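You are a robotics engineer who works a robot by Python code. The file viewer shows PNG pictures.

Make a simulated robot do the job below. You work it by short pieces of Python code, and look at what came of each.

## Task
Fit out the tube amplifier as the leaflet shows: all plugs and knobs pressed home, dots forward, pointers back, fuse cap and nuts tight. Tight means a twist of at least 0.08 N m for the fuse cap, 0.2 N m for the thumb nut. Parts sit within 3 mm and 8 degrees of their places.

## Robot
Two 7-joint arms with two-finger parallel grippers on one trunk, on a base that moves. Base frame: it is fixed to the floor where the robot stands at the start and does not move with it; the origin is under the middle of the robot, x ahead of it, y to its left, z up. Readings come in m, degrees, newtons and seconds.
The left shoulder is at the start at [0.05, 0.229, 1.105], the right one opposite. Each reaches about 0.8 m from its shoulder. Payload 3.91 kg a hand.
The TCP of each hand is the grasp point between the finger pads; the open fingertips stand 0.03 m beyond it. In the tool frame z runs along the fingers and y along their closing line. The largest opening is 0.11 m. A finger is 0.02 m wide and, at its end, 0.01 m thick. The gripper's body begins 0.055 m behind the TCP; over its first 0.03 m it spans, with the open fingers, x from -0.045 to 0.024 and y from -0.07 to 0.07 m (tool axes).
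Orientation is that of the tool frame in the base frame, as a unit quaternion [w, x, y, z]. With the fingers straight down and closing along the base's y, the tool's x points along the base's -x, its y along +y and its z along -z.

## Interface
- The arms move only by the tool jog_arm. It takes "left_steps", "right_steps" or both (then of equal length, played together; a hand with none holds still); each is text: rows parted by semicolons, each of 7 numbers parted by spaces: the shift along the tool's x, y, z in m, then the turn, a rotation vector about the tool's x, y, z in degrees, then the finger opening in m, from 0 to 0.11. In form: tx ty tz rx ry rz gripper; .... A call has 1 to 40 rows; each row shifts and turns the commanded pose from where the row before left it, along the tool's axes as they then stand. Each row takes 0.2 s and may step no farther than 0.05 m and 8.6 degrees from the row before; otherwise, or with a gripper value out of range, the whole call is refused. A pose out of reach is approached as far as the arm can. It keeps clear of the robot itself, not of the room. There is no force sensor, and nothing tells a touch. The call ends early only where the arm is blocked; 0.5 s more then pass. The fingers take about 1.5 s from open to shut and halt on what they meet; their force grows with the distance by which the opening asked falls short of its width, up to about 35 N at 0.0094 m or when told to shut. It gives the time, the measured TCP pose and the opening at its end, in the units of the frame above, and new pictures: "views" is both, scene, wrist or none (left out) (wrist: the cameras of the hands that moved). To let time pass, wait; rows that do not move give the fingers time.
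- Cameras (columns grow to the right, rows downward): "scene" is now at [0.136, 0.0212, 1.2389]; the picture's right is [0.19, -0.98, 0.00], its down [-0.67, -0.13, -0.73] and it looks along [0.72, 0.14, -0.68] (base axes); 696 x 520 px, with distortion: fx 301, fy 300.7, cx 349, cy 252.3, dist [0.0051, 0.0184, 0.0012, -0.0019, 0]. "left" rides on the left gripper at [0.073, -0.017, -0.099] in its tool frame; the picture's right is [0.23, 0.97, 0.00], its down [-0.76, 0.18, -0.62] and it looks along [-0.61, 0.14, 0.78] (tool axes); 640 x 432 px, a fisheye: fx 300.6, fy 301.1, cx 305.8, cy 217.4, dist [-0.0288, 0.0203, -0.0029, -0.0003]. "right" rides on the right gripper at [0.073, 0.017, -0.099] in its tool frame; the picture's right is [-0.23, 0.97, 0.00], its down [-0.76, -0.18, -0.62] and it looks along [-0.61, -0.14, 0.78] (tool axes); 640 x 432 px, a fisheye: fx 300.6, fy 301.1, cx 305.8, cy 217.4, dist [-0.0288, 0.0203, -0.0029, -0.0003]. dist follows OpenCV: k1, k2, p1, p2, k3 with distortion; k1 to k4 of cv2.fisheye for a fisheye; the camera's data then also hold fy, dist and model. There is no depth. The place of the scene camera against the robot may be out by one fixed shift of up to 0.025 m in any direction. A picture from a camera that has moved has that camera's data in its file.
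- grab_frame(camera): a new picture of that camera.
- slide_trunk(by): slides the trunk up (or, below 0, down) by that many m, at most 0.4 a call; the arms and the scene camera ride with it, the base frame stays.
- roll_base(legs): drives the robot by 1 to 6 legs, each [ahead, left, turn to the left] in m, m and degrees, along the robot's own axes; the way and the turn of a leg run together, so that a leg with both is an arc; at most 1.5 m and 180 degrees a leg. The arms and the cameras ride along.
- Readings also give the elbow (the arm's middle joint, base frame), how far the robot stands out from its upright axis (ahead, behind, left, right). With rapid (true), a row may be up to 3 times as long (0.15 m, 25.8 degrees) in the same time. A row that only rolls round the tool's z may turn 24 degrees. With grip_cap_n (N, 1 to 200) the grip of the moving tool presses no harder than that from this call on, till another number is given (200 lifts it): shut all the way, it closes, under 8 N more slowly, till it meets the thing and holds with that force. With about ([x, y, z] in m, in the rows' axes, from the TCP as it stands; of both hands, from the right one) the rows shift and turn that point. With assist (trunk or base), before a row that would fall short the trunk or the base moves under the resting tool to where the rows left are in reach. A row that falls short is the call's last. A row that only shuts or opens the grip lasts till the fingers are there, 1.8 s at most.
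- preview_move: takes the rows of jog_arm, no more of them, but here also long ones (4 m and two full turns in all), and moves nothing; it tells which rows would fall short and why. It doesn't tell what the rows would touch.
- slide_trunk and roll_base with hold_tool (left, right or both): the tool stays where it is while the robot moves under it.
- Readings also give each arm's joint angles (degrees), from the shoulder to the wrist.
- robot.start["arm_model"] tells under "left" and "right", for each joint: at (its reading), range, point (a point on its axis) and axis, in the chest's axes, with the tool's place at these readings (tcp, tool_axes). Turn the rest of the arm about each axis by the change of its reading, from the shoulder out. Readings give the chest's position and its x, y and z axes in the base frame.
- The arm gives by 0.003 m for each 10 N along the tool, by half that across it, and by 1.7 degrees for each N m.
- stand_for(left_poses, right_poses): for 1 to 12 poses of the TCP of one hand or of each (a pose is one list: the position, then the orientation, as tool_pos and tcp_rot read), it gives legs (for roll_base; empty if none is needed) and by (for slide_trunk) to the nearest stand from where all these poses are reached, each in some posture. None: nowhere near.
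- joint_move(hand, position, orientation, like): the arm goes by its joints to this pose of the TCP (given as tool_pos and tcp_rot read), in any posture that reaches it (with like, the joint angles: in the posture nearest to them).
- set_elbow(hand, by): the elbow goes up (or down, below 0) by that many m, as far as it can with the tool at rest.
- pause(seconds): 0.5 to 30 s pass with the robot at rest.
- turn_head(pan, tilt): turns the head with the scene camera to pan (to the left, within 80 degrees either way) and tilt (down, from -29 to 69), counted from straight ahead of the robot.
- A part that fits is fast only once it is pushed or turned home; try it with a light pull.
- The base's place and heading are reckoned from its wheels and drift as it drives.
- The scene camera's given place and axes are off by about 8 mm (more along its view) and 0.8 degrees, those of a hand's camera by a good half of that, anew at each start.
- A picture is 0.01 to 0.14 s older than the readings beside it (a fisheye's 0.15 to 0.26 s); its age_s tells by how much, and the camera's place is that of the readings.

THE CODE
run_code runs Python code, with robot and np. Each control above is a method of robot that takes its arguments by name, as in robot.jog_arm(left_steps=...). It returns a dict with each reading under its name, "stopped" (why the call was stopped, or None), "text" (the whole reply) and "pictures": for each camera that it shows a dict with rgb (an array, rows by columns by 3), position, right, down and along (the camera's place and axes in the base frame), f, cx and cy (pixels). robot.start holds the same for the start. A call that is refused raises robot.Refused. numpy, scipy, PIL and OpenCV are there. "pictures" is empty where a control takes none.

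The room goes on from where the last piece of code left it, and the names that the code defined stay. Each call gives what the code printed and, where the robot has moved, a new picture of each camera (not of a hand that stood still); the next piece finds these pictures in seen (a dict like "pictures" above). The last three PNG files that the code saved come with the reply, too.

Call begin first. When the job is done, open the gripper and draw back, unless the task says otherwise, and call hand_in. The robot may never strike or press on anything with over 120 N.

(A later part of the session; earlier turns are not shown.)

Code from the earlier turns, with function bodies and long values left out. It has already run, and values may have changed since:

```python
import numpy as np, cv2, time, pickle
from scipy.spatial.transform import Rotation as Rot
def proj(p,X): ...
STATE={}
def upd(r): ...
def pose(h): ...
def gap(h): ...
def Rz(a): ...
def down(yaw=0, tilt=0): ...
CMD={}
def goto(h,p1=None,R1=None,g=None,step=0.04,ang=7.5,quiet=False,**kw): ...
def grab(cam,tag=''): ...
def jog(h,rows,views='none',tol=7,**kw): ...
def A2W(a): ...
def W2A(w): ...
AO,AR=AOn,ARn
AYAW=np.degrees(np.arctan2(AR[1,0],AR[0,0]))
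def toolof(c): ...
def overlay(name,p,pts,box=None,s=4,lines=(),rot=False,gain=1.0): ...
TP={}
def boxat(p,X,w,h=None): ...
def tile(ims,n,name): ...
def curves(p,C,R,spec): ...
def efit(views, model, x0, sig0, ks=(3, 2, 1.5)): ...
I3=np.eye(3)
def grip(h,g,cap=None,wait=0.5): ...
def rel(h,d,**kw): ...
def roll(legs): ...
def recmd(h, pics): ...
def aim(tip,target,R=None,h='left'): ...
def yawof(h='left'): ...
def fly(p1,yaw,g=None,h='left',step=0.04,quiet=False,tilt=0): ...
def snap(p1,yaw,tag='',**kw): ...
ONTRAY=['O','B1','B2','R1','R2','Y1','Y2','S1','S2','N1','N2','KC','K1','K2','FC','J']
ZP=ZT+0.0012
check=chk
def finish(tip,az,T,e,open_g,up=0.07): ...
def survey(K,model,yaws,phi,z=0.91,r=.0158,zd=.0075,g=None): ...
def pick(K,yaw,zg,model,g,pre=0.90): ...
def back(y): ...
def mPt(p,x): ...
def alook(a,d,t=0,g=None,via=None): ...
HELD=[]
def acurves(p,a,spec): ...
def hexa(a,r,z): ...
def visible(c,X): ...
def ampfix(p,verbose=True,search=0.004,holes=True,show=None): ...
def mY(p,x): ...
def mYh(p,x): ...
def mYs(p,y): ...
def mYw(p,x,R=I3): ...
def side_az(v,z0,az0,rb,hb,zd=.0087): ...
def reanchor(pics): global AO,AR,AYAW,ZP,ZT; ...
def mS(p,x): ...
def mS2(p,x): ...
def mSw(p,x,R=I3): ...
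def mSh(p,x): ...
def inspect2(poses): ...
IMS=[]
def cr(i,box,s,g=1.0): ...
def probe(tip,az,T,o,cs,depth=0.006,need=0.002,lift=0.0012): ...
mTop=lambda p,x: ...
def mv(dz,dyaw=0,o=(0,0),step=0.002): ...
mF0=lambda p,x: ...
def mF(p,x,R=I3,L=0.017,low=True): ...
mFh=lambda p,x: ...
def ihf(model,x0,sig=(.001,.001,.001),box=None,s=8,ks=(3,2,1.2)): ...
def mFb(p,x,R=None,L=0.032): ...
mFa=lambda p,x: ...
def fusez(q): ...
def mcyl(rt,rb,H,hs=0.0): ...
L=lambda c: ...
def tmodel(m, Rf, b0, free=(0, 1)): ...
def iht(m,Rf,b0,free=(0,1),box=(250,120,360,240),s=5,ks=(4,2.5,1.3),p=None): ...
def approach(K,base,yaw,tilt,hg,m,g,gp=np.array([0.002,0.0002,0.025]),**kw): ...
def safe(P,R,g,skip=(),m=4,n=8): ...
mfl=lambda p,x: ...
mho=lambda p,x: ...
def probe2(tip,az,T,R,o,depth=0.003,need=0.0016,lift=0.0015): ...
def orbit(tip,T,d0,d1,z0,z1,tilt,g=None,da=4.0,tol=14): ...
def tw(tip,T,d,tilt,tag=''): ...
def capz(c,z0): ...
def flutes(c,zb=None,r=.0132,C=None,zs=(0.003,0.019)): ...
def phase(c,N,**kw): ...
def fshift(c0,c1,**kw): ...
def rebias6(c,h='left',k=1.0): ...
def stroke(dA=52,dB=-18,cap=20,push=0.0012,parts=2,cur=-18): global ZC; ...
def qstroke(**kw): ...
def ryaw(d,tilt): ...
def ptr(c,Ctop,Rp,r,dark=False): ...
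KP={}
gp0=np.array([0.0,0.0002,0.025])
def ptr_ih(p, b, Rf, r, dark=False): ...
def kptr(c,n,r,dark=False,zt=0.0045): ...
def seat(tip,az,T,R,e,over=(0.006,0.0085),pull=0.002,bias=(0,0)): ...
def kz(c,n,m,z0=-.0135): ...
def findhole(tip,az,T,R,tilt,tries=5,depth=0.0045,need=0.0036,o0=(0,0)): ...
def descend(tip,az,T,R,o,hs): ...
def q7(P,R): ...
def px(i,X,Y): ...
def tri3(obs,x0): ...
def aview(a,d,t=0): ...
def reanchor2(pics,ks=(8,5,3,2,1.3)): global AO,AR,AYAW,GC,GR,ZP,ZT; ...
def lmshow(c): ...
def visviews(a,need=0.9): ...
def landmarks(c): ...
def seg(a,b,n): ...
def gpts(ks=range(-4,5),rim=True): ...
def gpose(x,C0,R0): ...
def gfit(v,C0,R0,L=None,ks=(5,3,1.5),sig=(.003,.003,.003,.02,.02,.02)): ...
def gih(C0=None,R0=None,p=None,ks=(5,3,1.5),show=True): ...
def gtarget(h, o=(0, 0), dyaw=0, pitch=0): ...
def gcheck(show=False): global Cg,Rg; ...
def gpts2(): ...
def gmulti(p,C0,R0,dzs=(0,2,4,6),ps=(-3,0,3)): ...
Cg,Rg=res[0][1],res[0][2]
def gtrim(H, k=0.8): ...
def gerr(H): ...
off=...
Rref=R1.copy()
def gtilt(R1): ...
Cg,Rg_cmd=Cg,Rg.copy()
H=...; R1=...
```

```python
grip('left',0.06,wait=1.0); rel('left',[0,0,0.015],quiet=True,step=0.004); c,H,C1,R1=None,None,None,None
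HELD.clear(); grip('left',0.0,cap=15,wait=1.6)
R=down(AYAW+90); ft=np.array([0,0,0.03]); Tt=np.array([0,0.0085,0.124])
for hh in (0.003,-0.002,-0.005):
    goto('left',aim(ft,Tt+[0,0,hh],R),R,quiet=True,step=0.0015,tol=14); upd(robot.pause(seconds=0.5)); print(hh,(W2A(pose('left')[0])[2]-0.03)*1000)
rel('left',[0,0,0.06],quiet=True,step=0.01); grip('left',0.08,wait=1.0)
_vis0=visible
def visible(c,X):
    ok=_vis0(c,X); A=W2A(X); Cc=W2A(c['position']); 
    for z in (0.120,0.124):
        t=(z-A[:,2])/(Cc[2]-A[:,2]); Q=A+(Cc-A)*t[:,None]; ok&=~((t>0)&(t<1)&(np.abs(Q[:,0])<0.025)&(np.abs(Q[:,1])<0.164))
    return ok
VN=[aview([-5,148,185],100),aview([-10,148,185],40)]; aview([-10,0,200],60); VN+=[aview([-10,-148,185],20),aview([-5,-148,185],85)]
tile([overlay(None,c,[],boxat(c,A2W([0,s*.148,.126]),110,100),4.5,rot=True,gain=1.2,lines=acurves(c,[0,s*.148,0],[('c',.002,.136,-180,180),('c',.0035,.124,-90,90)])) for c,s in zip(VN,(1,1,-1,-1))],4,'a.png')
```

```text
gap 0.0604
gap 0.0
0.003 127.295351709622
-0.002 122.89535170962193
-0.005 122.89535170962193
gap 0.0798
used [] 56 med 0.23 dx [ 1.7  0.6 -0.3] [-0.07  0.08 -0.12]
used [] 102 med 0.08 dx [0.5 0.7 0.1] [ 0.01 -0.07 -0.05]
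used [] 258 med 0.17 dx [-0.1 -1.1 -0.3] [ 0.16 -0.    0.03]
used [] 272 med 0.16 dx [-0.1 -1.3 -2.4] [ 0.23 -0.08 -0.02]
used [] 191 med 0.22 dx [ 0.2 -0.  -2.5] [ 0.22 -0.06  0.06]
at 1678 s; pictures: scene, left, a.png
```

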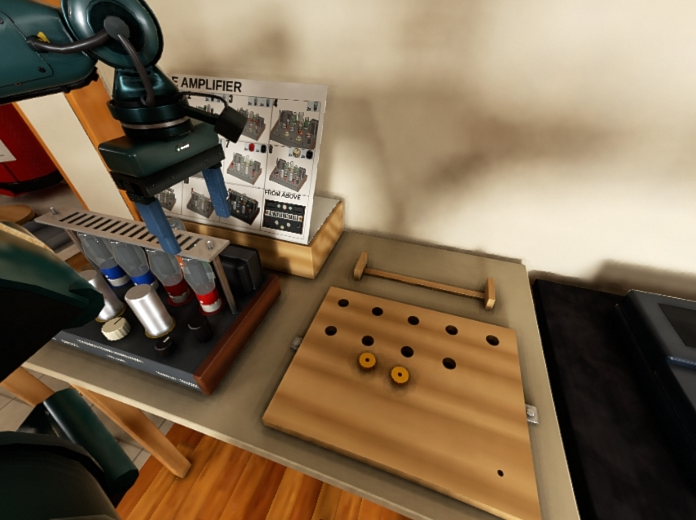

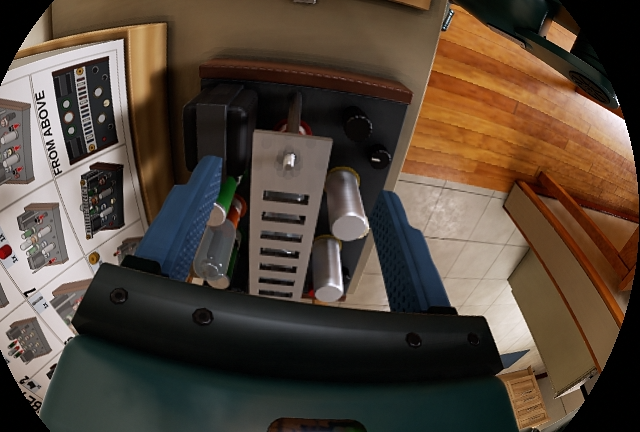

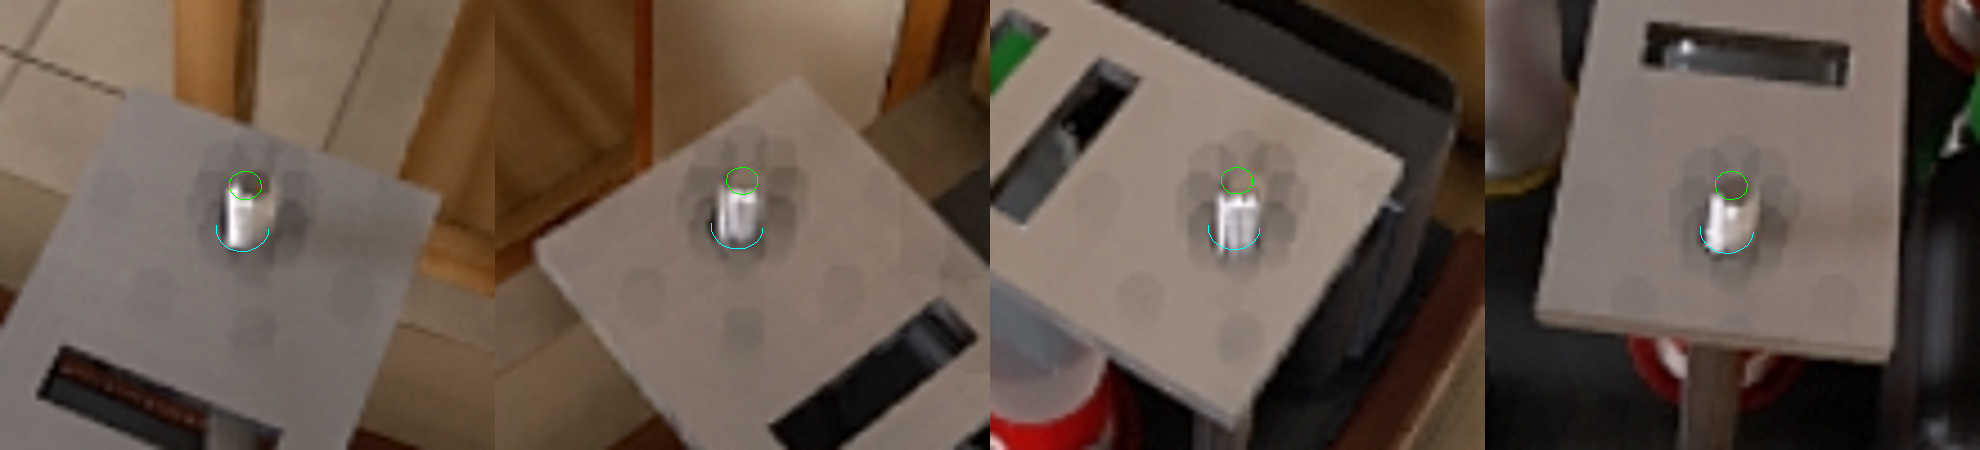

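```python
rel('left',[0,0,1.06-CMD['left'][0][2]],quiet=True); print(STATE['left_joint angles'])
roll([[0,0,26]]); print(CMD['left'][0],yawof(),STATE['left_joint angles'],STATE['left_elbow'])
upd(robot.turn_head(pan=11.2,tilt=43))
CMD['left']=(CMD['left'][0],CMD['left'][1])
pics=[]
for a,d in (([-70,0,215],90),([-70,-20,215],25),([-50,-110,215],40),([-70,60,215],25)):
    fly(A2W(np.array(a)/1000),AYAW+d,quiet=True,g=0.09); upd(robot.pause(seconds=0.6)); pics.append(grab('left')); print(STATE['left_joint angles'])
reanchor2(pics); recmd('left',pics)
for p in pics: ampfix(p)
```

```text
[77.5, 95.3, -48.0, 119.7, -73.6, 114.6, -50.3]
[0.2123, 0.019, 0.1] [0.2139, 0.0206, 1.1043] head pan, tilt: [34.9, 39.9]
[0.5027 0.4456 1.0602] 100.87247633367262 [77.5, 95.3, -48.0, 119.7, -73.7, 114.6, -50.3] [0.2564, 0.5584, 1.1205]
[74.8, 73.5, -50.0, 101.2, -89.1, 115.8, -72.4]
[75.8, 73.3, -52.2, 104.9, -87.6, 114.3, -133.0]
[84.5, 64.7, -64.6, 111.9, -84.3, 109.7, -101.3]
[81.3, 77.9, -62.3, 93.2, -91.0, 109.3, -149.2]
8 407 [ 1.24 -2.68  1.77] -0.36 med 0.76
5 407 [ 1.48 -2.87  1.64] -0.51 med 0.62
3 1191 [ 1.95 -2.48  0.46] -0.32 med 0.30
2 1164 [ 2.02 -2.44  0.28] -0.3 med 0.28
1.3 1139 [ 2.05 -2.44  0.22] -0.3 med 0.29
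cmd shift [-0.  -0.3 -0.1] [-0.05  0.02  0.1 ]
used [] 264 med 0.18 dx [-0.1 -0.8 -0.2] [ 0.15 -0.01  0.01]
used [] 287 med 0.17 dx [-0.  -1.  -1.1] [ 0.09 -0.06  0.07]
used [] 254 med 0.19 dx [-0.3 -1.  -1.5] [ 0.28 -0.09  0.1 ]
used [] 321 med 0.17 dx [-0.3  0.4  0.2] [-0.03 -0.08 -0.04]
at 1691 s; pictures: scene, right, left
```

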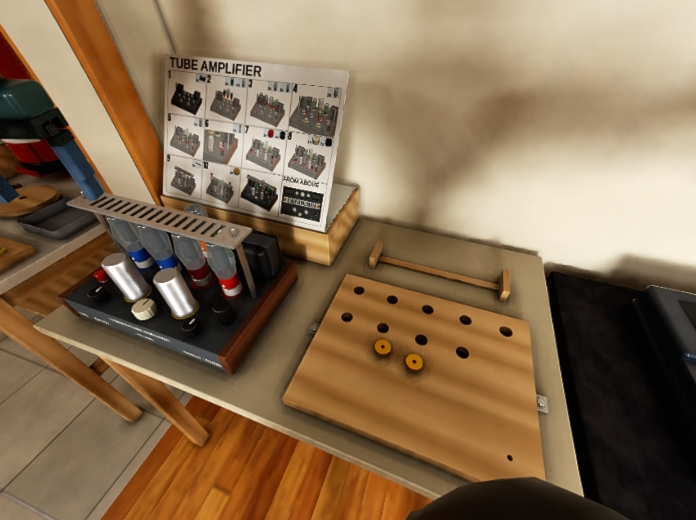

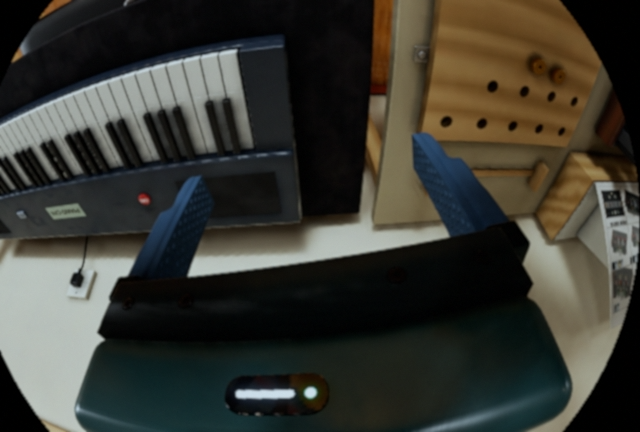

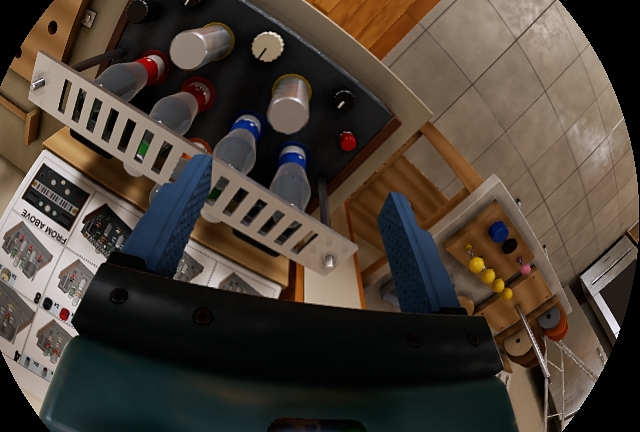

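```python
def gpts3():
    L=gpts(range(-7,8),rim=False)
    for s in(1,-1):
        for a,b in((-.158,-.08),(-.075,.075),(.08,.158)): L.append(seg([s*.023,a,0],[s*.023,b,0],14))
        L.append(seg([-.02,s*.162,0],[.02,s*.162,0],10))
    return L
GL3=gpts3(); V4=[ampfix(p,verbose=False) for p in pics]
def gvis(c,L):   # keep the pieces that are in view
    return [l for l in L if (_vis0(c,A2W(l+[0,0,.1245]))&(proj(c,A2W(l+[0,0,.124]))[:,1]>4)).all()]
VL3={id(c):gvis(c,GL3) for c in V4}
mg=lambda p,x:[A2W(np.r_[x[:2],x[2]]+l@Rz(x[3]).T) for l in VL3[id(p)]]
xg,inf=efit(V4,mg,[0,0,.124,0],[.001,.001,.001,.3],ks=(3,2,1.3)); print((xg[:3]*1000).round(2),xg[3],inf['med'],inf['n'])
GA=[xg[:3]+l@Rz(xg[3]).T for l in GL3]
_lm2=landmarks
def landmarks(c): return _lm2(c)+[A2W(l) for l in GA]
def visible(c,X):
    ok=_vis0(c,X); A=W2A(X); Cc=W2A(c['position']); low=A[:,2]<0.118
    for z in (0.120,0.124):
        t=(z-A[:,2])/(Cc[2]-A[:,2]); Q=A+(Cc-A)*t[:,None]; ok&=~(low&(t>0)&(t<1)&(np.abs(Q[:,0])<0.025)&(np.abs(Q[:,1])<0.164))
    return ok
for p in pics: ampfix(p)
fly([0.58,0.25,1.05],15,quiet=True); fly([0.60,0.05,0.92],0,g=0.06,quiet=True)
VNu=[snap([0.61,0.015,0.84],0,quiet=True),snap([0.61,0.015,0.84],70,quiet=True),snap([0.61,0.015,0.84],-60,quiet=True)]
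def mN(p,x,R=I3,d=None):
    d=DN if d is None else d
    return curves(p,x[:3],R,[('c',d[0],d[3],100,260),('c',d[0],d[3],-50,50),('c',d[1],d[3],-180,180),('c',d[2],d[4],-55,55)])
DN=np.array([.0124,.0033,.0127,.016,.006])
for k in('N1','N2'):
    xx,inf=efit(VNu,lambda p,y:mN(p,np.r_[y[:2],y[2]-.016],I3,np.r_[y[3:6],.016,y[6]]),np.r_[TP[k][:2],ZP+.016,DN[[0,1,2,4]]],[.003,.003,.002,.001,.001,.0003,.002],ks=(5,3,2,1.3)); print(k,(xx*1000).round(2),inf['med'],ZP); KP[k]=xx
tile([overlay(None,c,[],boxat(c,KP[k][:3],80),6,rot=True,gain=1.2,lines=mN(c,np.r_[KP[k][:2],KP[k][2]-.016],I3,np.r_[KP[k][3:6],.016,KP[k][6]])) for k in('N1','N2') for c in VNu],3,'a.png')
```

```text
[ -0.06  -0.13 123.51] -0.08826739225189151 0.21 788
used [] 423 med 0.20 dx [-0.  -0.3 -0.4] [ 0.06 -0.01  0.  ]
used [] 557 med 0.18 dx [ 0.4 -1.  -1.3] [0.08 0.   0.06]
used [] 476 med 0.20 dx [-0.2 -0.1 -1.2] [ 0.14 -0.07  0.1 ]
used [] 616 med 0.18 dx [-0.1  0.1 -0. ] [ 0.01 -0.08 -0.07]
N1 [619.66  40.23 773.83  12.99   3.05   9.66   0.99] 0.22 0.7599553385563557
N2 [602.72 -11.26 773.69  12.9    3.15  10.65   5.26] 0.25 0.7599553385563557
at 1704 s; pictures: scene, left, a.png
```

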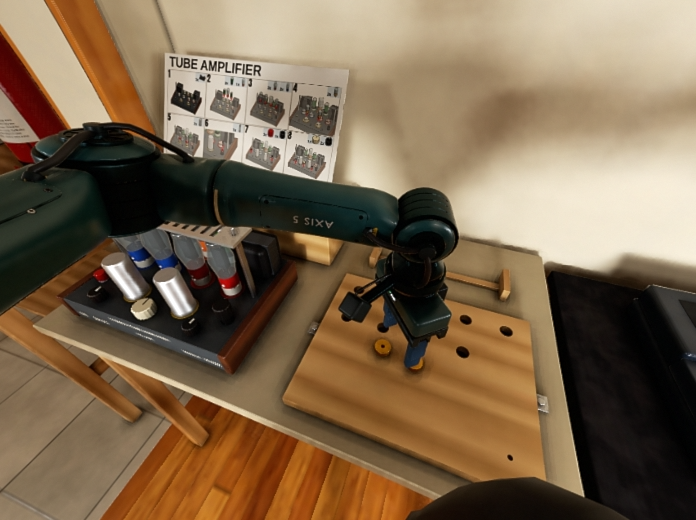

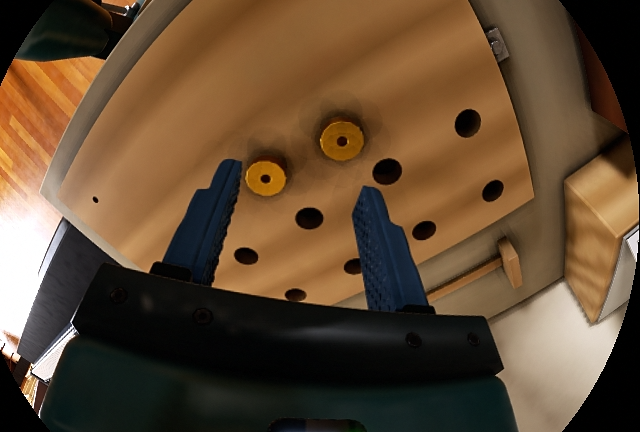

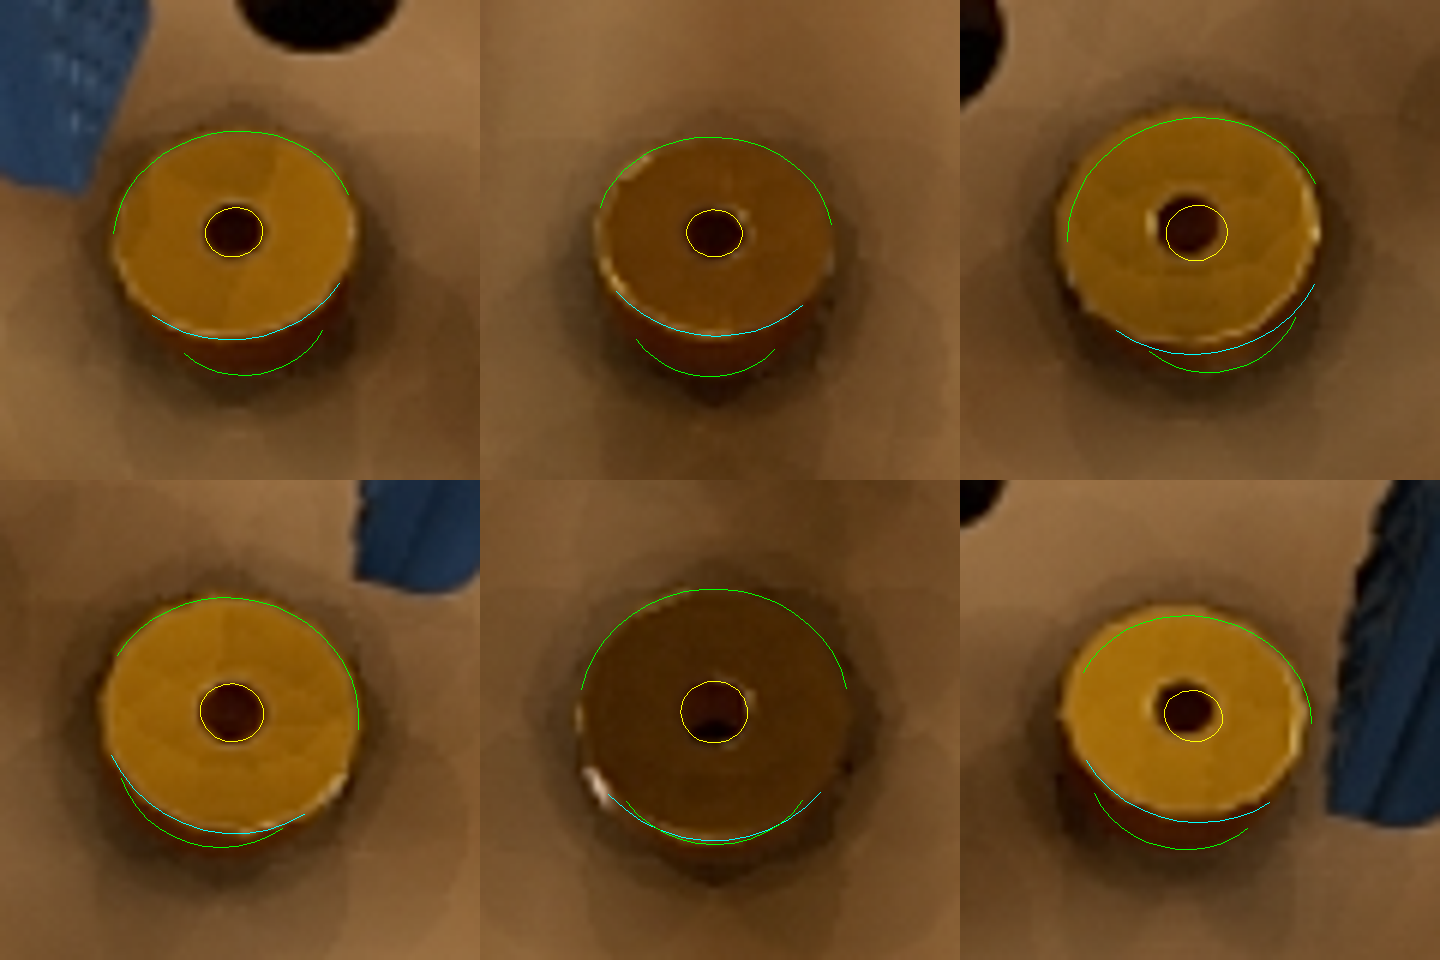

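```python
HN=0.015
def mNt(p,x,R=I3): return curves(p,x[:3],R,[('c',.0129,HN,110,250),('c',.0128,HN,-50,50),('c',.00315,HN,-180,180),('c',.00315,HN,-170,170)])
for k in('N1','N2'): TP[k][:2]=KP[k][:2]
def picknut(K,yaw):
    global ZP
    B=np.r_[KP[K][:2],KP[K][2]-HN]; fly(B+[0,0,.09],yaw,g=0.04,quiet=True)
    Rf,b=approach(K,B,yaw,0,0.010,mNt,0.04,gp=gp0,ks=(7,4,2.5,1.3))
    grip('left',0.0,cap=35,wait=1.3); p,b=iht(mNt,Rf,b)
    rel('left',[0,0,0.03],step=0.005,quiet=True); p,b=iht(mNt,Rf,b); ONTRAY.remove(K)
    _,b3=iht(mNt,Rf,b,free=(0,1,2),p=p); return Rf,b,b3
IMS.clear(); Rf,b,b3=picknut('N1',80); tile(IMS,4,'a.png')
```

```text
[(np.float64(5.1), 'finger', 'tray'), (np.float64(31.3), 'finger', 'N2'), (np.float64(74.3), 'body', 'N2')]
in hand [-1.33 -1.17 33.69] shift [-1.33 -1.37] 0.18 115 gap 0.0394
in hand [-0.21  1.22 34.59] shift [-0.21  1.02] 0.33 116 gap 0.0394
in hand [ 0.2  -0.14 34.73] shift [ 0.2  -0.34] 0.29 115 gap 0.0394
gap 0.0247
in hand [ 0.16  0.38 34.73] shift [-0.04  0.52] 0.26 112 gap 0.0247
in hand [ 0.18  0.38 34.73] shift [0.01 0.  ] 0.31 115 gap 0.0247
in hand [ 1.02  0.25 33.52] shift [ 0.84 -0.13  1.21] 0.21 115 gap 0.0247
at 1718 s; pictures: scene, left
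```

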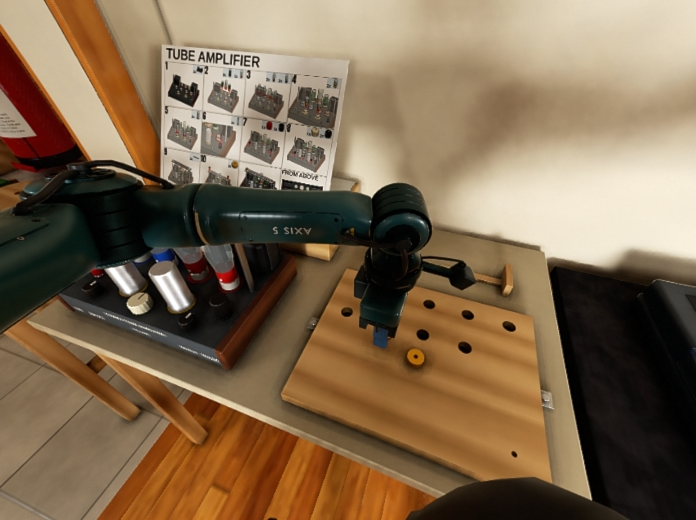

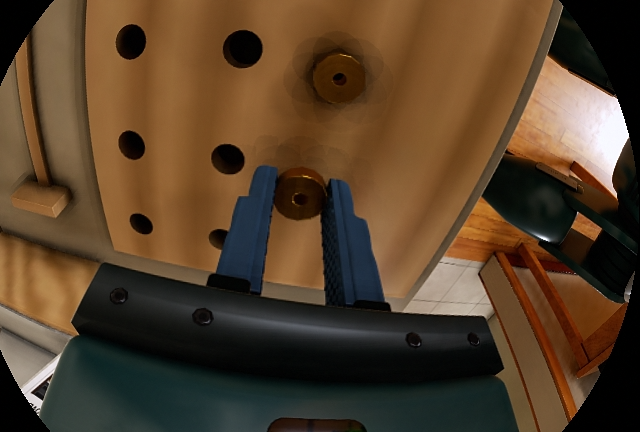

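```python
tip=(b+b3)/2; tip[1]=0.00025; HELD[:]=[(.0135,.018,.036)]
rel('left',[0,0,1.03-CMD['left'][0][2]],quiet=True,step=0.025)
az=280; T=np.array([0,-0.1482,0.1358]); R=down(AYAW+az)
fly([0.62,0.15,1.03],200,quiet=True); fly(aim(tip,T+[0,0,0.045],R),AYAW+az,step=0.02)
cs=[]
for hh in (0.02,0.005):
    goto('left',aim(tip,T+[0,0,hh],R),R,quiet=True,step=0.008); p,c,e=check(tip,az,T); cs.append(c); print(c['n'],c['rms'],c['dx'].round(4)); rebias6(c,k=0.8 if hh>0.01 else 0.5)
p,b2=iht(mNt,Rf,b,p=p)
tile([overlay(None,c,[],(220,40,400,250),4,rot=True,gain=1.3,lines=acurves(c,T,[('c',.002,0,-180,180)])+[A2W(l) for l in GA]) for c in cs],3,'a.png')
```

```text
at [0.6647 0.2746 1.0304] yaw 270.3 q [110.9, 53.6, -96.1, 101.5, -75.7, 98.0, 139.1]
tip-target mm [-0.38  0.49 18.85] yaw err -0.10 lean [0.08 0.05] | cmd-actual z 1.1
167 0.19628791187462138 [ 0.0003 -0.0007 -0.001   0.0017  0.004   0.0008]
tip-target mm [-0.28  0.31  4.37] yaw err -0.09 lean [0.1  0.04] | cmd-actual z 0.6
162 0.20164496412827224 [ 0.0002 -0.0004 -0.0003  0.0013  0.0034  0.0001]
in hand [ 1.28 -0.13 34.73] shift [ 1.1  -0.51] 0.19 115 gap 0.0247
at 1729 s; pictures: scene, left, a.png
```

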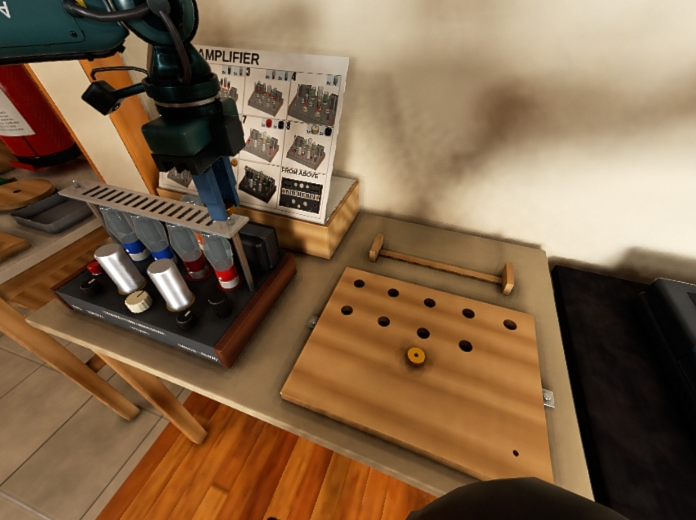

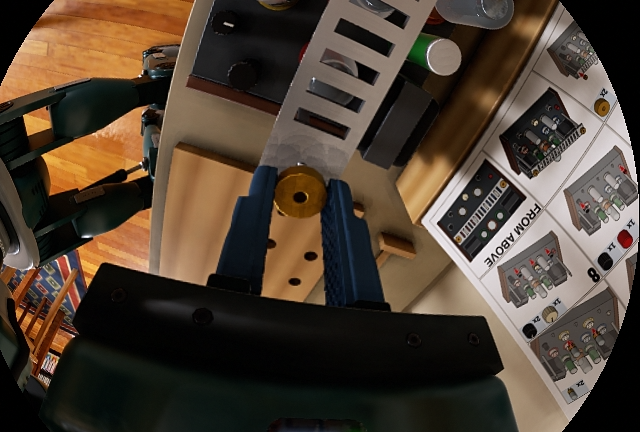

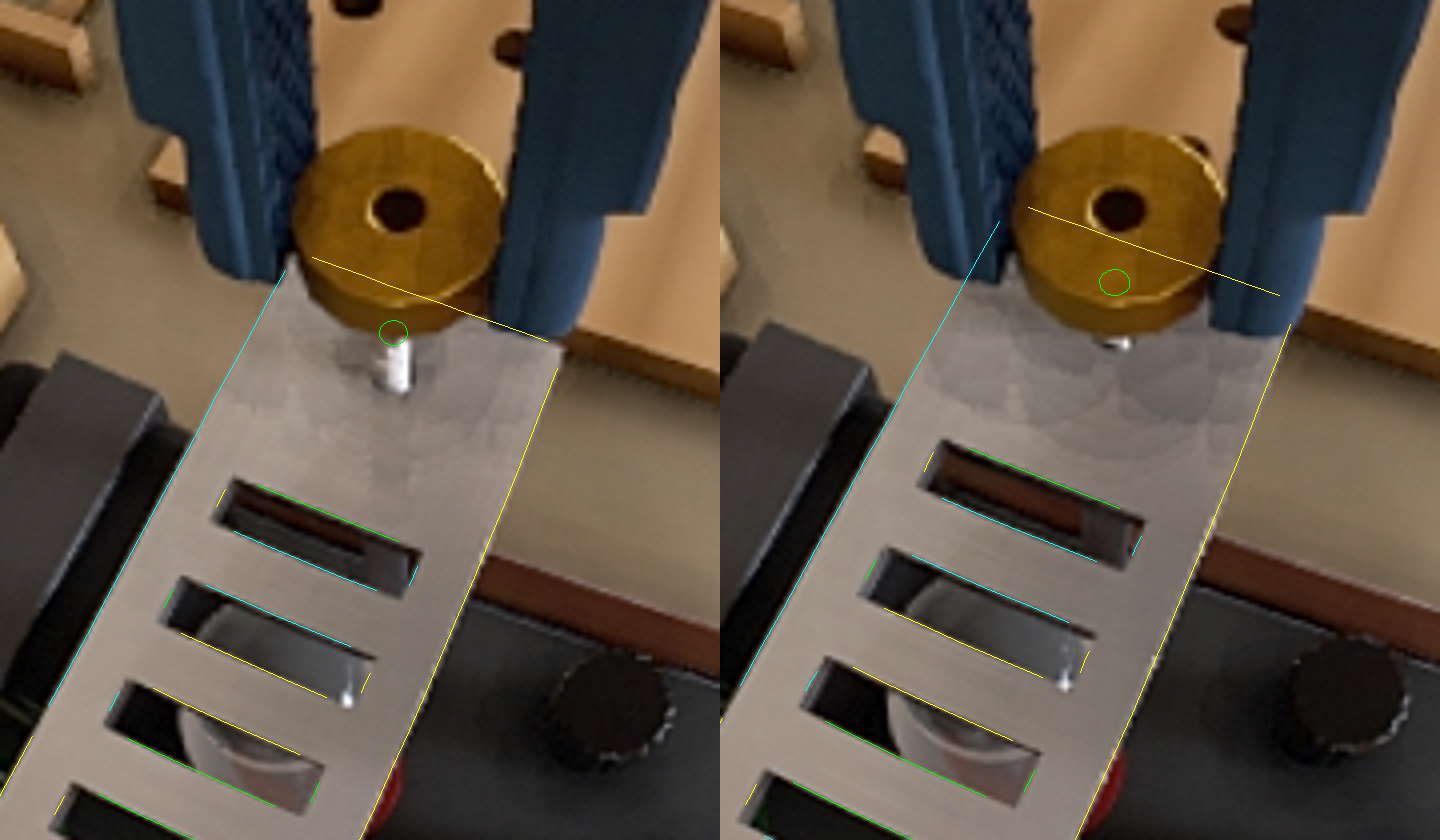

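```python
IMS.clear(); _,b4=iht(mNt,Rf,b2,free=(0,1,2),p=p); _,b5=iht(mNt,Rf,b2,free=(0,1,2)); 
tip=(b4+b5)/2; print(tip*1000)
ok,e,c=probe2(tip,az,T,R,(0,0),depth=0.0035,need=0.0026,lift=0.003); print(ok)
tile(IMS,3,'a.png')
```

```text
in hand [ 0.82 -0.04 35.41] shift [-0.46  0.09 -0.68] 0.15 114 gap 0.0247
in hand [ 1.12 -0.09 34.99] shift [-0.16  0.04 -0.26] 0.14 115 gap 0.0247
[ 0.9716 -0.0672 35.1987]
tip-target mm [0.18 0.1  2.7 ] yaw err -0.13 lean [0.12 0.03] | cmd-actual z 0.3
tip-target mm [-0.23 -0.75 -4.02] yaw err -0.13 lean [0.11 0.01] | cmd-actual z 0.5
  => at [-0.23 -0.75 -4.02] dlean [-0.02 -0.02]
True
at 1733 s; pictures: scene, left, a.png
```

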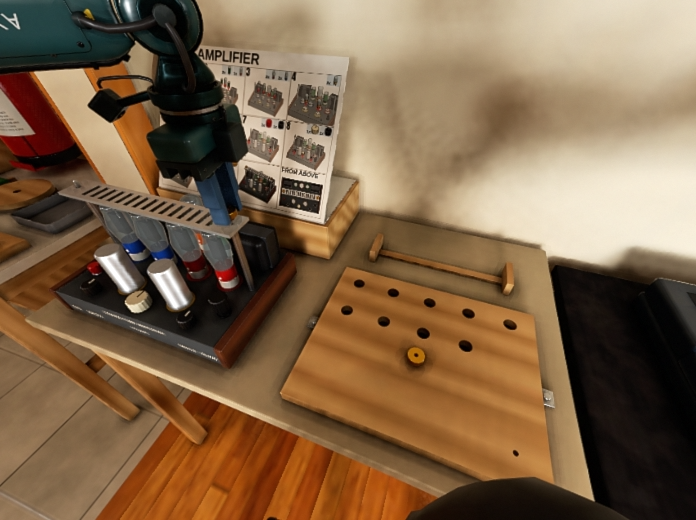

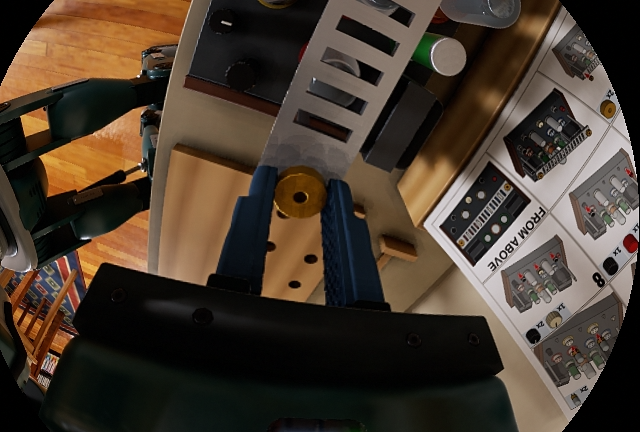

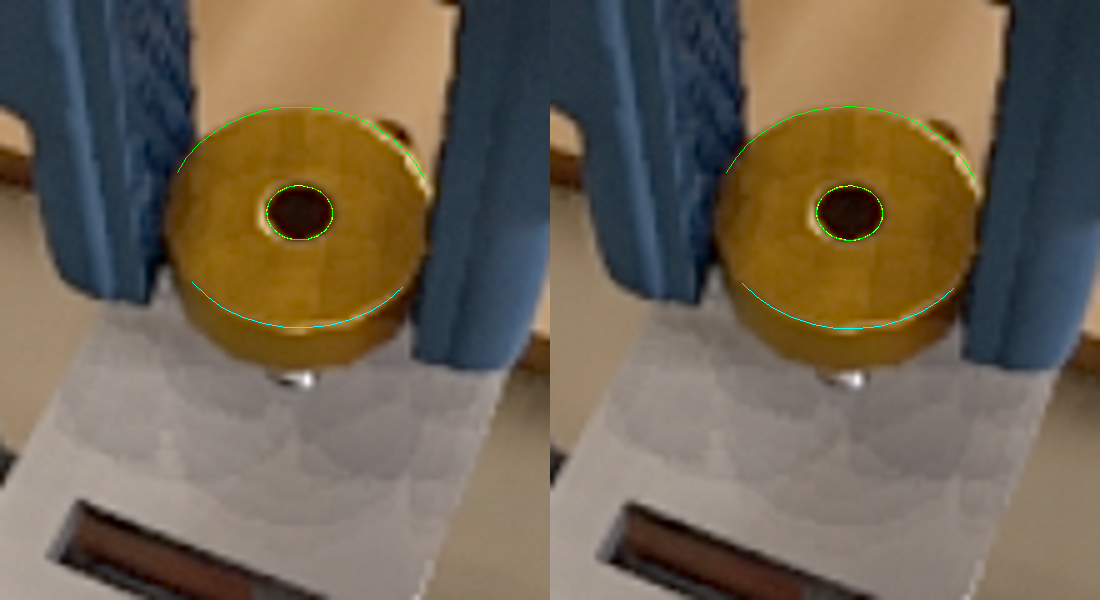

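```python
IMS.clear()
for hh in (-0.005,-0.0065,-0.008,-0.0095,-0.011):
    goto('left',aim(tip,T+[0,0,hh],R),R,quiet=True,step=0.001,tol=14); p,c,e=check(tip,az,T); _,bb=iht(mNt,Rf,tip,free=(0,1),p=p)
    if e[2]-hh>0.0016 or np.linalg.norm(bb-tip)>0.0006: break
tile(IMS,5,'a.png')
```

```text
tip-target mm [-0.33 -0.4  -5.66] yaw err -0.15 lean [0.11 0.05] | cmd-actual z 0.7
in hand [ 0.93 -0.09 35.2 ] shift [-0.04 -0.02] 0.17 115 gap 0.0247
tip-target mm [-0.27 -0.44 -7.45] yaw err -0.17 lean [0.13 0.02] | cmd-actual z 0.9
in hand [ 0.94 -0.07 35.2 ] shift [-0.03 -0.01] 0.17 114 gap 0.0247
tip-target mm [ 0.42 -0.49 -8.66] yaw err -0.13 lean [0.14 0.04] | cmd-actual z 0.7
in hand [ 0.95 -0.07 35.2 ] shift [-0.02 -0.01] 0.17 114 gap 0.0247
tip-target mm [  0.5   -0.57 -10.2 ] yaw err -0.12 lean [0.02 0.02] | cmd-actual z 0.7
in hand [ 1.04 -0.1  35.2 ] shift [ 0.07 -0.03] 0.18 114 gap 0.0247
tip-target mm [  0.49  -0.56 -10.18] yaw err -0.13 lean [0.03 0.02] | cmd-actual z -0.8
in hand [ 1.04 -0.14 35.2 ] shift [ 0.07 -0.07] 0.09 114 gap 0.0247
at 1739 s; pictures: scene, left
```

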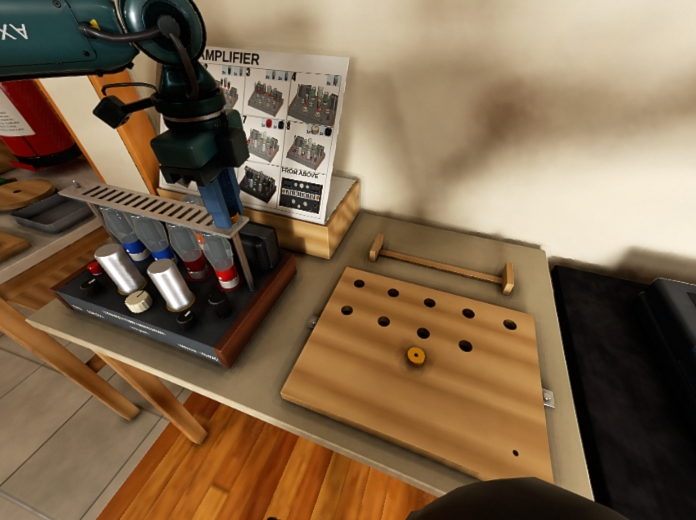

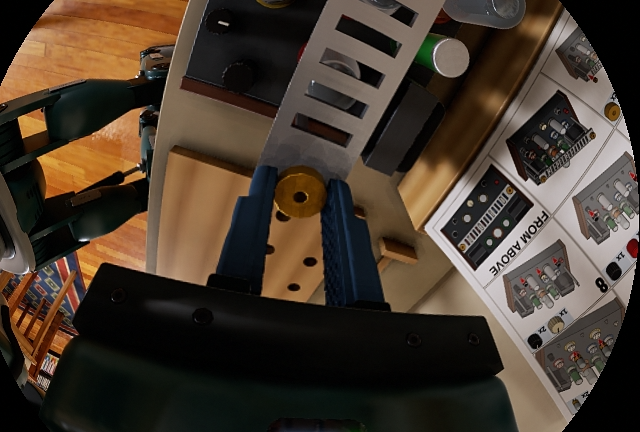

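```python
tipN=tip-R.T@AR@np.array([0.0001,-0.0005,0]); print(tipN*1000); TN=T.copy()
def nutz(c,T,z0):
    return efit([c],lambda p,x:mNt(p,A2W([T[0],T[1],x[0]-HN]),AR),[z0],[.002],ks=(3,2,1.2))[0][0]
def nturn(tip,T,ds,z,dzs=0.0,show=True,stop=0.45):
    out=[]
    for i in range(len(ds)-1):
        z1=z-dzs*abs(ds[i+1]-ds[i])/360
        orbit(tip,T,ds[i],ds[i+1],z,z1,0,da=8); z=z1; c,e,r=tw(tip,T,ds[i+1],0); out.append((c,e,r)); print('      nut top %.2f'%(nutz(c,T,T[2]+e[2]+HN)*1000))
    return out
CMD['left']=(CMD['left'][0]+[0,0,-0.0007],CMD['left'][1])
print('nut top %.2f'%(nutz(c,T,0.1406)*1000))
out=nturn(tipN,TN,[280,250,180,110,50,-10],-0.0114,0.001)
```

```text
[ 1.4814 -0.0788 35.1987]
nut top 141.46
 d 250 e [  0.47  -0.06 -10.35] rot [-0.02 -0.3   0.24] read yaw 0.24 push 1.1 gap 0.0247 142 j7 110.3
      nut top 141.22
 d 180 e [  0.45  -0.02 -10.51] rot [ 0.31 -0.29 -0.12] read yaw -0.03 push 1.2 gap 0.0247 386 j7 40.3
      nut top 140.67
 d 110 e [  0.46   0.01 -10.8 ] rot [ 0.06 -0.36  0.33] read yaw 0.39 push 1.1 gap 0.0247 172 j7 -29.6
      nut top 140.42
 d 50 e [  0.59   0.16 -11.44] rot [ 0.18 -0.4   0.14] read yaw 0.11 push 0.6 gap 0.0247 245 j7 -89.7
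      nut top 140.19
 d -10 e [  0.8    0.02 -11.75] rot [-0.06 -0.26  0.11] read yaw 0.26 push 0.5 gap 0.0247 571 j7 -149.6
      nut top 140.67
at 1754 s; pictures: scene, left
```

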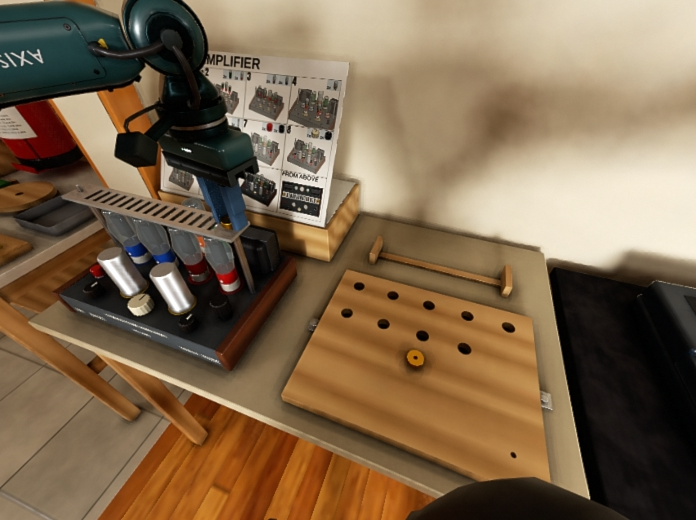

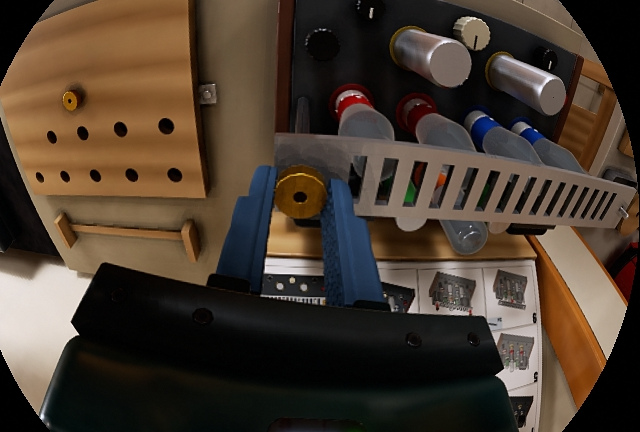

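```python
TN=T+[0.0005,0,0]; tipN=np.array([0.0008,0.0,0.0352])
def nstroke(TN,cur,dA,dB,z=-0.012,cap=35,parts=4,dzs=0.0015):
    orbit(tipN,TN,cur,cur,z,z,0); grip('left',0.036,wait=0.9); c,e,r=tw(tipN,TN,cur,0,'open'); print('   NUT TOP %.2f'%(nutz(c,TN,0.1395)*1000))
    R0=CMD['left'][1]; n=int(np.ceil((dA-cur)/20)); jog('left',[[0,0,0,0,0,-(dA-cur)/n,0.036]]*n)
    assert abs((yawof()-AYAW-dA+180)%360-180)<1
    c,e,r=tw(tipN,TN,dA,0,'free'); rebias6(c,k=0.8); orbit(tipN,TN,dA,dA,z,z,0); c,e,r=tw(tipN,TN,dA,0,'free')
    grip('left',0.0,cap=cap,wait=1.1); c,e,r=tw(tipN,TN,dA,0,'shut'); print('   NUT TOP %.2f'%(nutz(c,TN,0.1405)*1000))
    ds=np.linspace(dA,dB,parts+1); zz=z-0.0004; g0=gap('left')
    for i in range(parts):
        z1=zz-dzs*(ds[i]-ds[i+1])/360; orbit(tipN,TN,ds[i],ds[i+1],zz,z1,0,da=8); zz=z1; lag=ryaw(ds[i+1],0); c,e,r=tw(tipN,TN,ds[i+1],0,'lag %.2f'%lag)
        if lag>0.55 or abs(gap('left')-g0)>0.00025: return ds[i+1],True,c
    return dB,False,c
cur,stop,c=nstroke(TN,-10,285,-15,parts=6); print(cur,stop)
```

```text
gap 0.0358
open d -10 e [  0.34  -1.59 -11.41] rot [-0.1  -0.23 -0.12] read yaw 0.01 push 0.6 gap 0.0358 573 j7 -149.5
   NUT TOP 140.21
free d 285 e [  0.46  -0.68 -11.98] rot [ 0.13 -0.12 -0.1 ] read yaw -0.01 push 0.0 gap 0.0358 159 j7 145.1
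free d 285 e [  0.16   0.27 -11.86] rot [ 0.07 -0.03 -0.13] read yaw 0.34 push 0.1 gap 0.0358 160 j7 145.1
gap 0.0246
shut d 285 e [ -0.25   0.12 -11.93] rot [-0.05  0.33  0.18] read yaw 0.24 push 0.1 gap 0.0246 161 j7 145.1
   NUT TOP 140.53
lag 0.02 d 235 e [  0.23   0.15 -11.94] rot [0.16 0.33 0.05] read yaw 0.11 push 0.7 gap 0.0246 152 j7 95.1
lag 0.15 d 185 e [  0.06  -0.06 -12.5 ] rot [0.22 0.16 0.11] read yaw 0.23 push 0.3 gap 0.0246 365 j7 45.4
lag 0.22 d 135 e [  0.19  -0.37 -12.1 ] rot [0.05 0.14 0.09] read yaw 0.19 push 0.9 gap 0.0246 206 j7 -4.7
lag 0.19 d 85 e [ -0.3   -0.2  -12.73] rot [-0.02  0.14 -0.03] read yaw 0.09 push 0.5 gap 0.0246 111 j7 -55.0
lag 0.39 d 35 e [ -0.25   0.06 -13.29] rot [0.05 0.11 0.48] read yaw 0.55 push 0.1 gap 0.0246 300 j7 -104.3
lag 0.38 d -15 e [ -0.01   0.17 -13.56] rot [0.09 0.39 0.3 ] read yaw 0.35 push 0.1 gap 0.0246 568 j7 -154.4
-15 False
at 1778 s; pictures: scene, left
```

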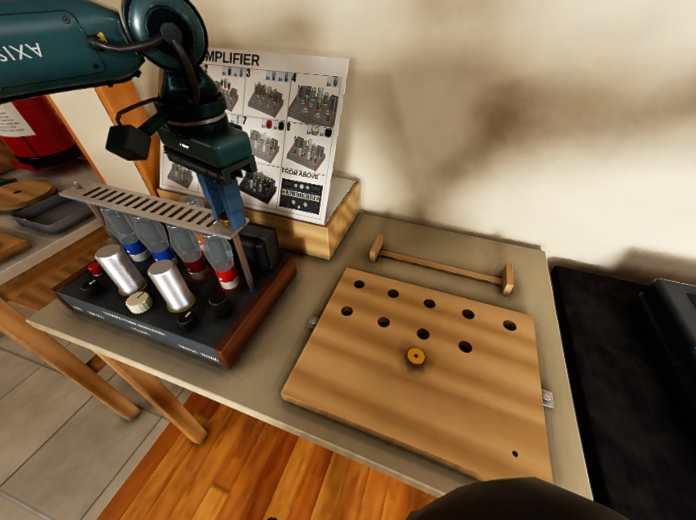

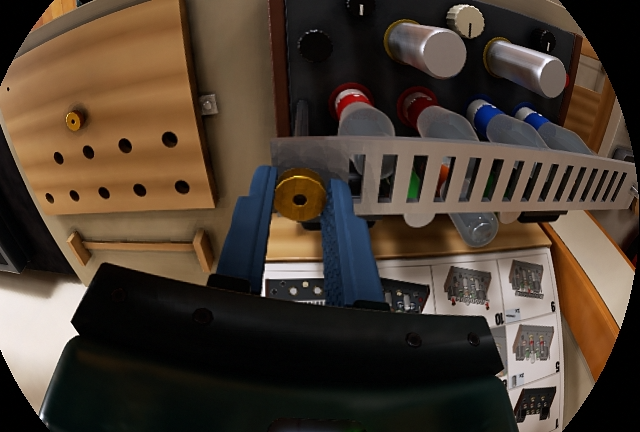

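```python
cur,stop,c=nstroke(TN,cur,285,-15,parts=6); print(cur,stop)
overlay('a.png',c,[],(240,130,360,240),6,rot=True,gain=1.3)
```

```text
gap 0.0359
open d -15 e [ -0.25  -0.17 -11.63] rot [0.01 0.27 0.33] read yaw 0.47 push 0.4 gap 0.0359 565 j7 -154.3
   NUT TOP 139.42
free d 285 e [ 0.11  1.07 -9.74] rot [-0.04  0.4   0.31] read yaw 0.36 push 2.3 gap 0.0359 159 j7 144.8
free d 285 e [ -0.44  -0.22 -12.03] rot [ 0.15 -0.08  0.25] read yaw 0.34 push -0.0 gap 0.0359 160 j7 145.3
gap 0.0244
shut d 285 e [ -0.1   -0.22 -11.97] rot [ 0.19 -0.13 -0.1 ] read yaw 0.03 push 0.0 gap 0.0244 160 j7 145.0
   NUT TOP 139.61
lag -0.09 d 235 e [  0.04  -0.17 -11.89] rot [ 0.03 -0.08 -0.16] read yaw -0.10 push 0.7 gap 0.0244 151 j7 95.0
lag 0.38 d 185 e [ -0.    -0.15 -12.25] rot [ 0.13 -0.52 -0.01] read yaw 0.10 push 0.6 gap 0.0244 371 j7 45.5
lag 0.06 d 135 e [ -0.14  -0.04 -12.37] rot [ 0.05 -0.33 -0.15] read yaw 0.01 push 0.6 gap 0.0244 199 j7 -4.8
lag 0.03 d 85 e [ -0.14   0.1  -12.78] rot [-0.12 -0.36  0.01] read yaw 0.02 push 0.5 gap 0.0244 108 j7 -54.9
lag 0.03 d 35 e [  0.14   0.22 -13.43] rot [ 0.04 -0.43  0.11] read yaw 0.05 push 0.0 gap 0.0244 305 j7 -104.7
lag -0.09 d -15 e [  0.48  -0.01 -13.72] rot [-0.04 -0.18 -0.14] read yaw -0.09 push -0.1 gap 0.0244 562 j7 -154.7
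-15 False
at 1802 s; pictures: scene, a.png
```

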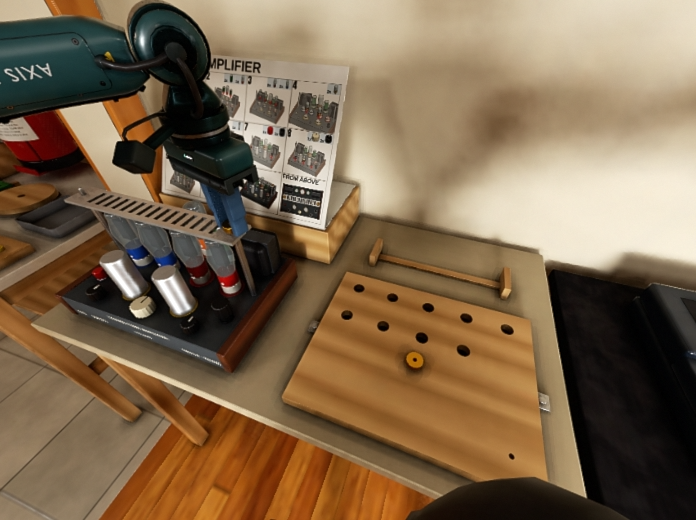

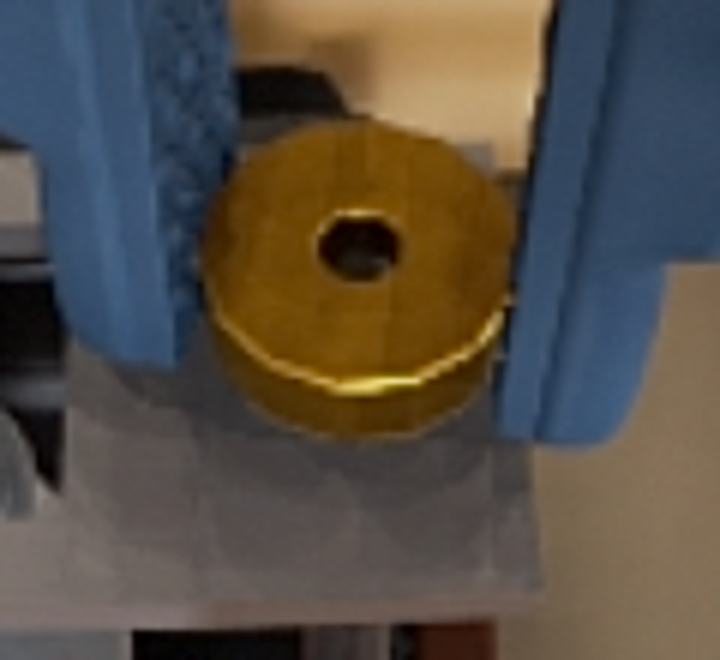

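```python
for i in range(2):
    cur,stop,c=nstroke(TN,cur,285,-15,parts=8,z=-0.0125,dzs=0.001); print(cur,stop)
    if stop: break
overlay('a.png',c,[],(240,130,360,240),6,rot=True,gain=1.3)
```

```text
gap 0.0355
open d -15 e [  0.52  -0.22 -12.16] rot [-0.1  -0.12  0.02] read yaw 0.11 push 0.3 gap 0.0355 557 j7 -154.5
   NUT TOP 138.48
free d 285 e [  0.65   0.56 -11.95] rot [ 0.13 -0.3   0.17] read yaw 0.24 push 0.5 gap 0.0355 160 j7 145.6
free d 285 e [ -0.25   0.21 -11.79] rot [-0.06  0.16  0.12] read yaw 0.19 push 0.7 gap 0.0355 160 j7 145.5
gap 0.0246
shut d 285 e [ -0.25   0.15 -11.93] rot [-0.03  0.17  0.11] read yaw 0.19 push 0.6 gap 0.0246 159 j7 145.5
   NUT TOP 138.97
lag 0.23 d 248 e [  0.08   0.13 -12.12] rot [-0.15 -0.09  0.13] read yaw 0.24 push 0.9 gap 0.0246 144 j7 108.0
lag 0.13 d 210 e [  0.22   0.02 -12.07] rot [0.16 0.22 0.02] read yaw 0.13 push 1.0 gap 0.0246 260 j7 70.4
lag 0.10 d 172 e [  0.11  -0.15 -12.3 ] rot [ 0.22  0.2  -0.21] read yaw -0.04 push 0.9 gap 0.0246 447 j7 32.7
lag 0.37 d 135 e [  0.15  -0.39 -12.2 ] rot [0.11 0.09 0.2 ] read yaw 0.40 push 1.1 gap 0.0246 206 j7 -4.4
lag 0.29 d 98 e [ -0.18  -0.37 -12.38] rot [0.11 0.12 0.02] read yaw 0.09 push 1.0 gap 0.0246 143 j7 -42.2
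lag 0.04 d 60 e [  0.07  -0.03 -13.19] rot [0.12 0.07 0.11] read yaw 0.06 push 0.3 gap 0.0246 177 j7 -79.8
lag -0.02 d 22 e [ -0.17   0.05 -13.38] rot [ 0.04  0.17 -0.13] read yaw -0.04 push 0.2 gap 0.0246 418 j7 -117.4
lag 0.13 d -15 e [ -0.07   0.05 -13.25] rot [-0.05  0.11  0.07] read yaw 0.17 push 0.5 gap 0.0246 568 j7 -154.5
-15 False
gap 0.0359
open d -15 e [  0.77   0.44 -11.74] rot [-0.05  0.2   0.12] read yaw 0.25 push 0.8 gap 0.0359 565 j7 -154.6
   NUT TOP 137.43
free d 285 e [  0.08   0.54 -10.86] rot [ 0.24  0.07 -0.13] read yaw -0.05 push 1.6 gap 0.0359 163 j7 145.2
free d 285 e [  0.28   0.36 -12.57] rot [-0.24 -0.09 -0.17] read yaw -0.03 push -0.1 gap 0.0359 158 j7 145.0
gap 0.0247
shut d 285 e [ -0.24   0.18 -12.52] rot [-0.26 -0.01  0.14] read yaw 0.28 push -0.0 gap 0.0247 156 j7 145.3
   NUT TOP 138.26
lag 0.23 d 248 e [  0.08   0.13 -12.82] rot [-0.33 -0.09  0.05] read yaw 0.08 push 0.2 gap 0.0247 142 j7 107.8
lag 0.01 d 210 e [  0.3    0.01 -12.81] rot [ 0.01  0.04 -0.19] read yaw -0.01 push 0.3 gap 0.0247 256 j7 70.2
lag 0.10 d 172 e [  0.26  -0.17 -13.05] rot [ 0.06 -0.17 -0.15] read yaw 0.09 push 0.2 gap 0.0247 433 j7 32.7
lag -0.04 d 135 e [  0.15  -0.32 -12.92] rot [-0.04  0.09 -0.04] read yaw 0.11 push 0.4 gap 0.0247 199 j7 -4.7
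lag -0.04 d 98 e [ -0.18  -0.46 -13.18] rot [-0.15 -0.08 -0.05] read yaw 0.01 push 0.2 gap 0.0247 140 j7 -42.2
lag 0.15 d 60 e [  0.04   0.07 -14.17] rot [-0.12  0.07  0.09] read yaw 0.05 push -0.6 gap 0.0247 175 j7 -80.0
lag 0.09 d 22 e [ -0.21   0.02 -13.97] rot [-0.02 -0.13  0.  ] read yaw -0.02 push -0.3 gap 0.0247 419 j7 -117.3
lag 0.36 d -15 e [  0.07   0.12 -14.2 ] rot [-0.23  0.24  0.07] read yaw -0.03 push -0.5 gap 0.0247 559 j7 -154.9
-15 False
at 1852 s; pictures: scene, a.png
```

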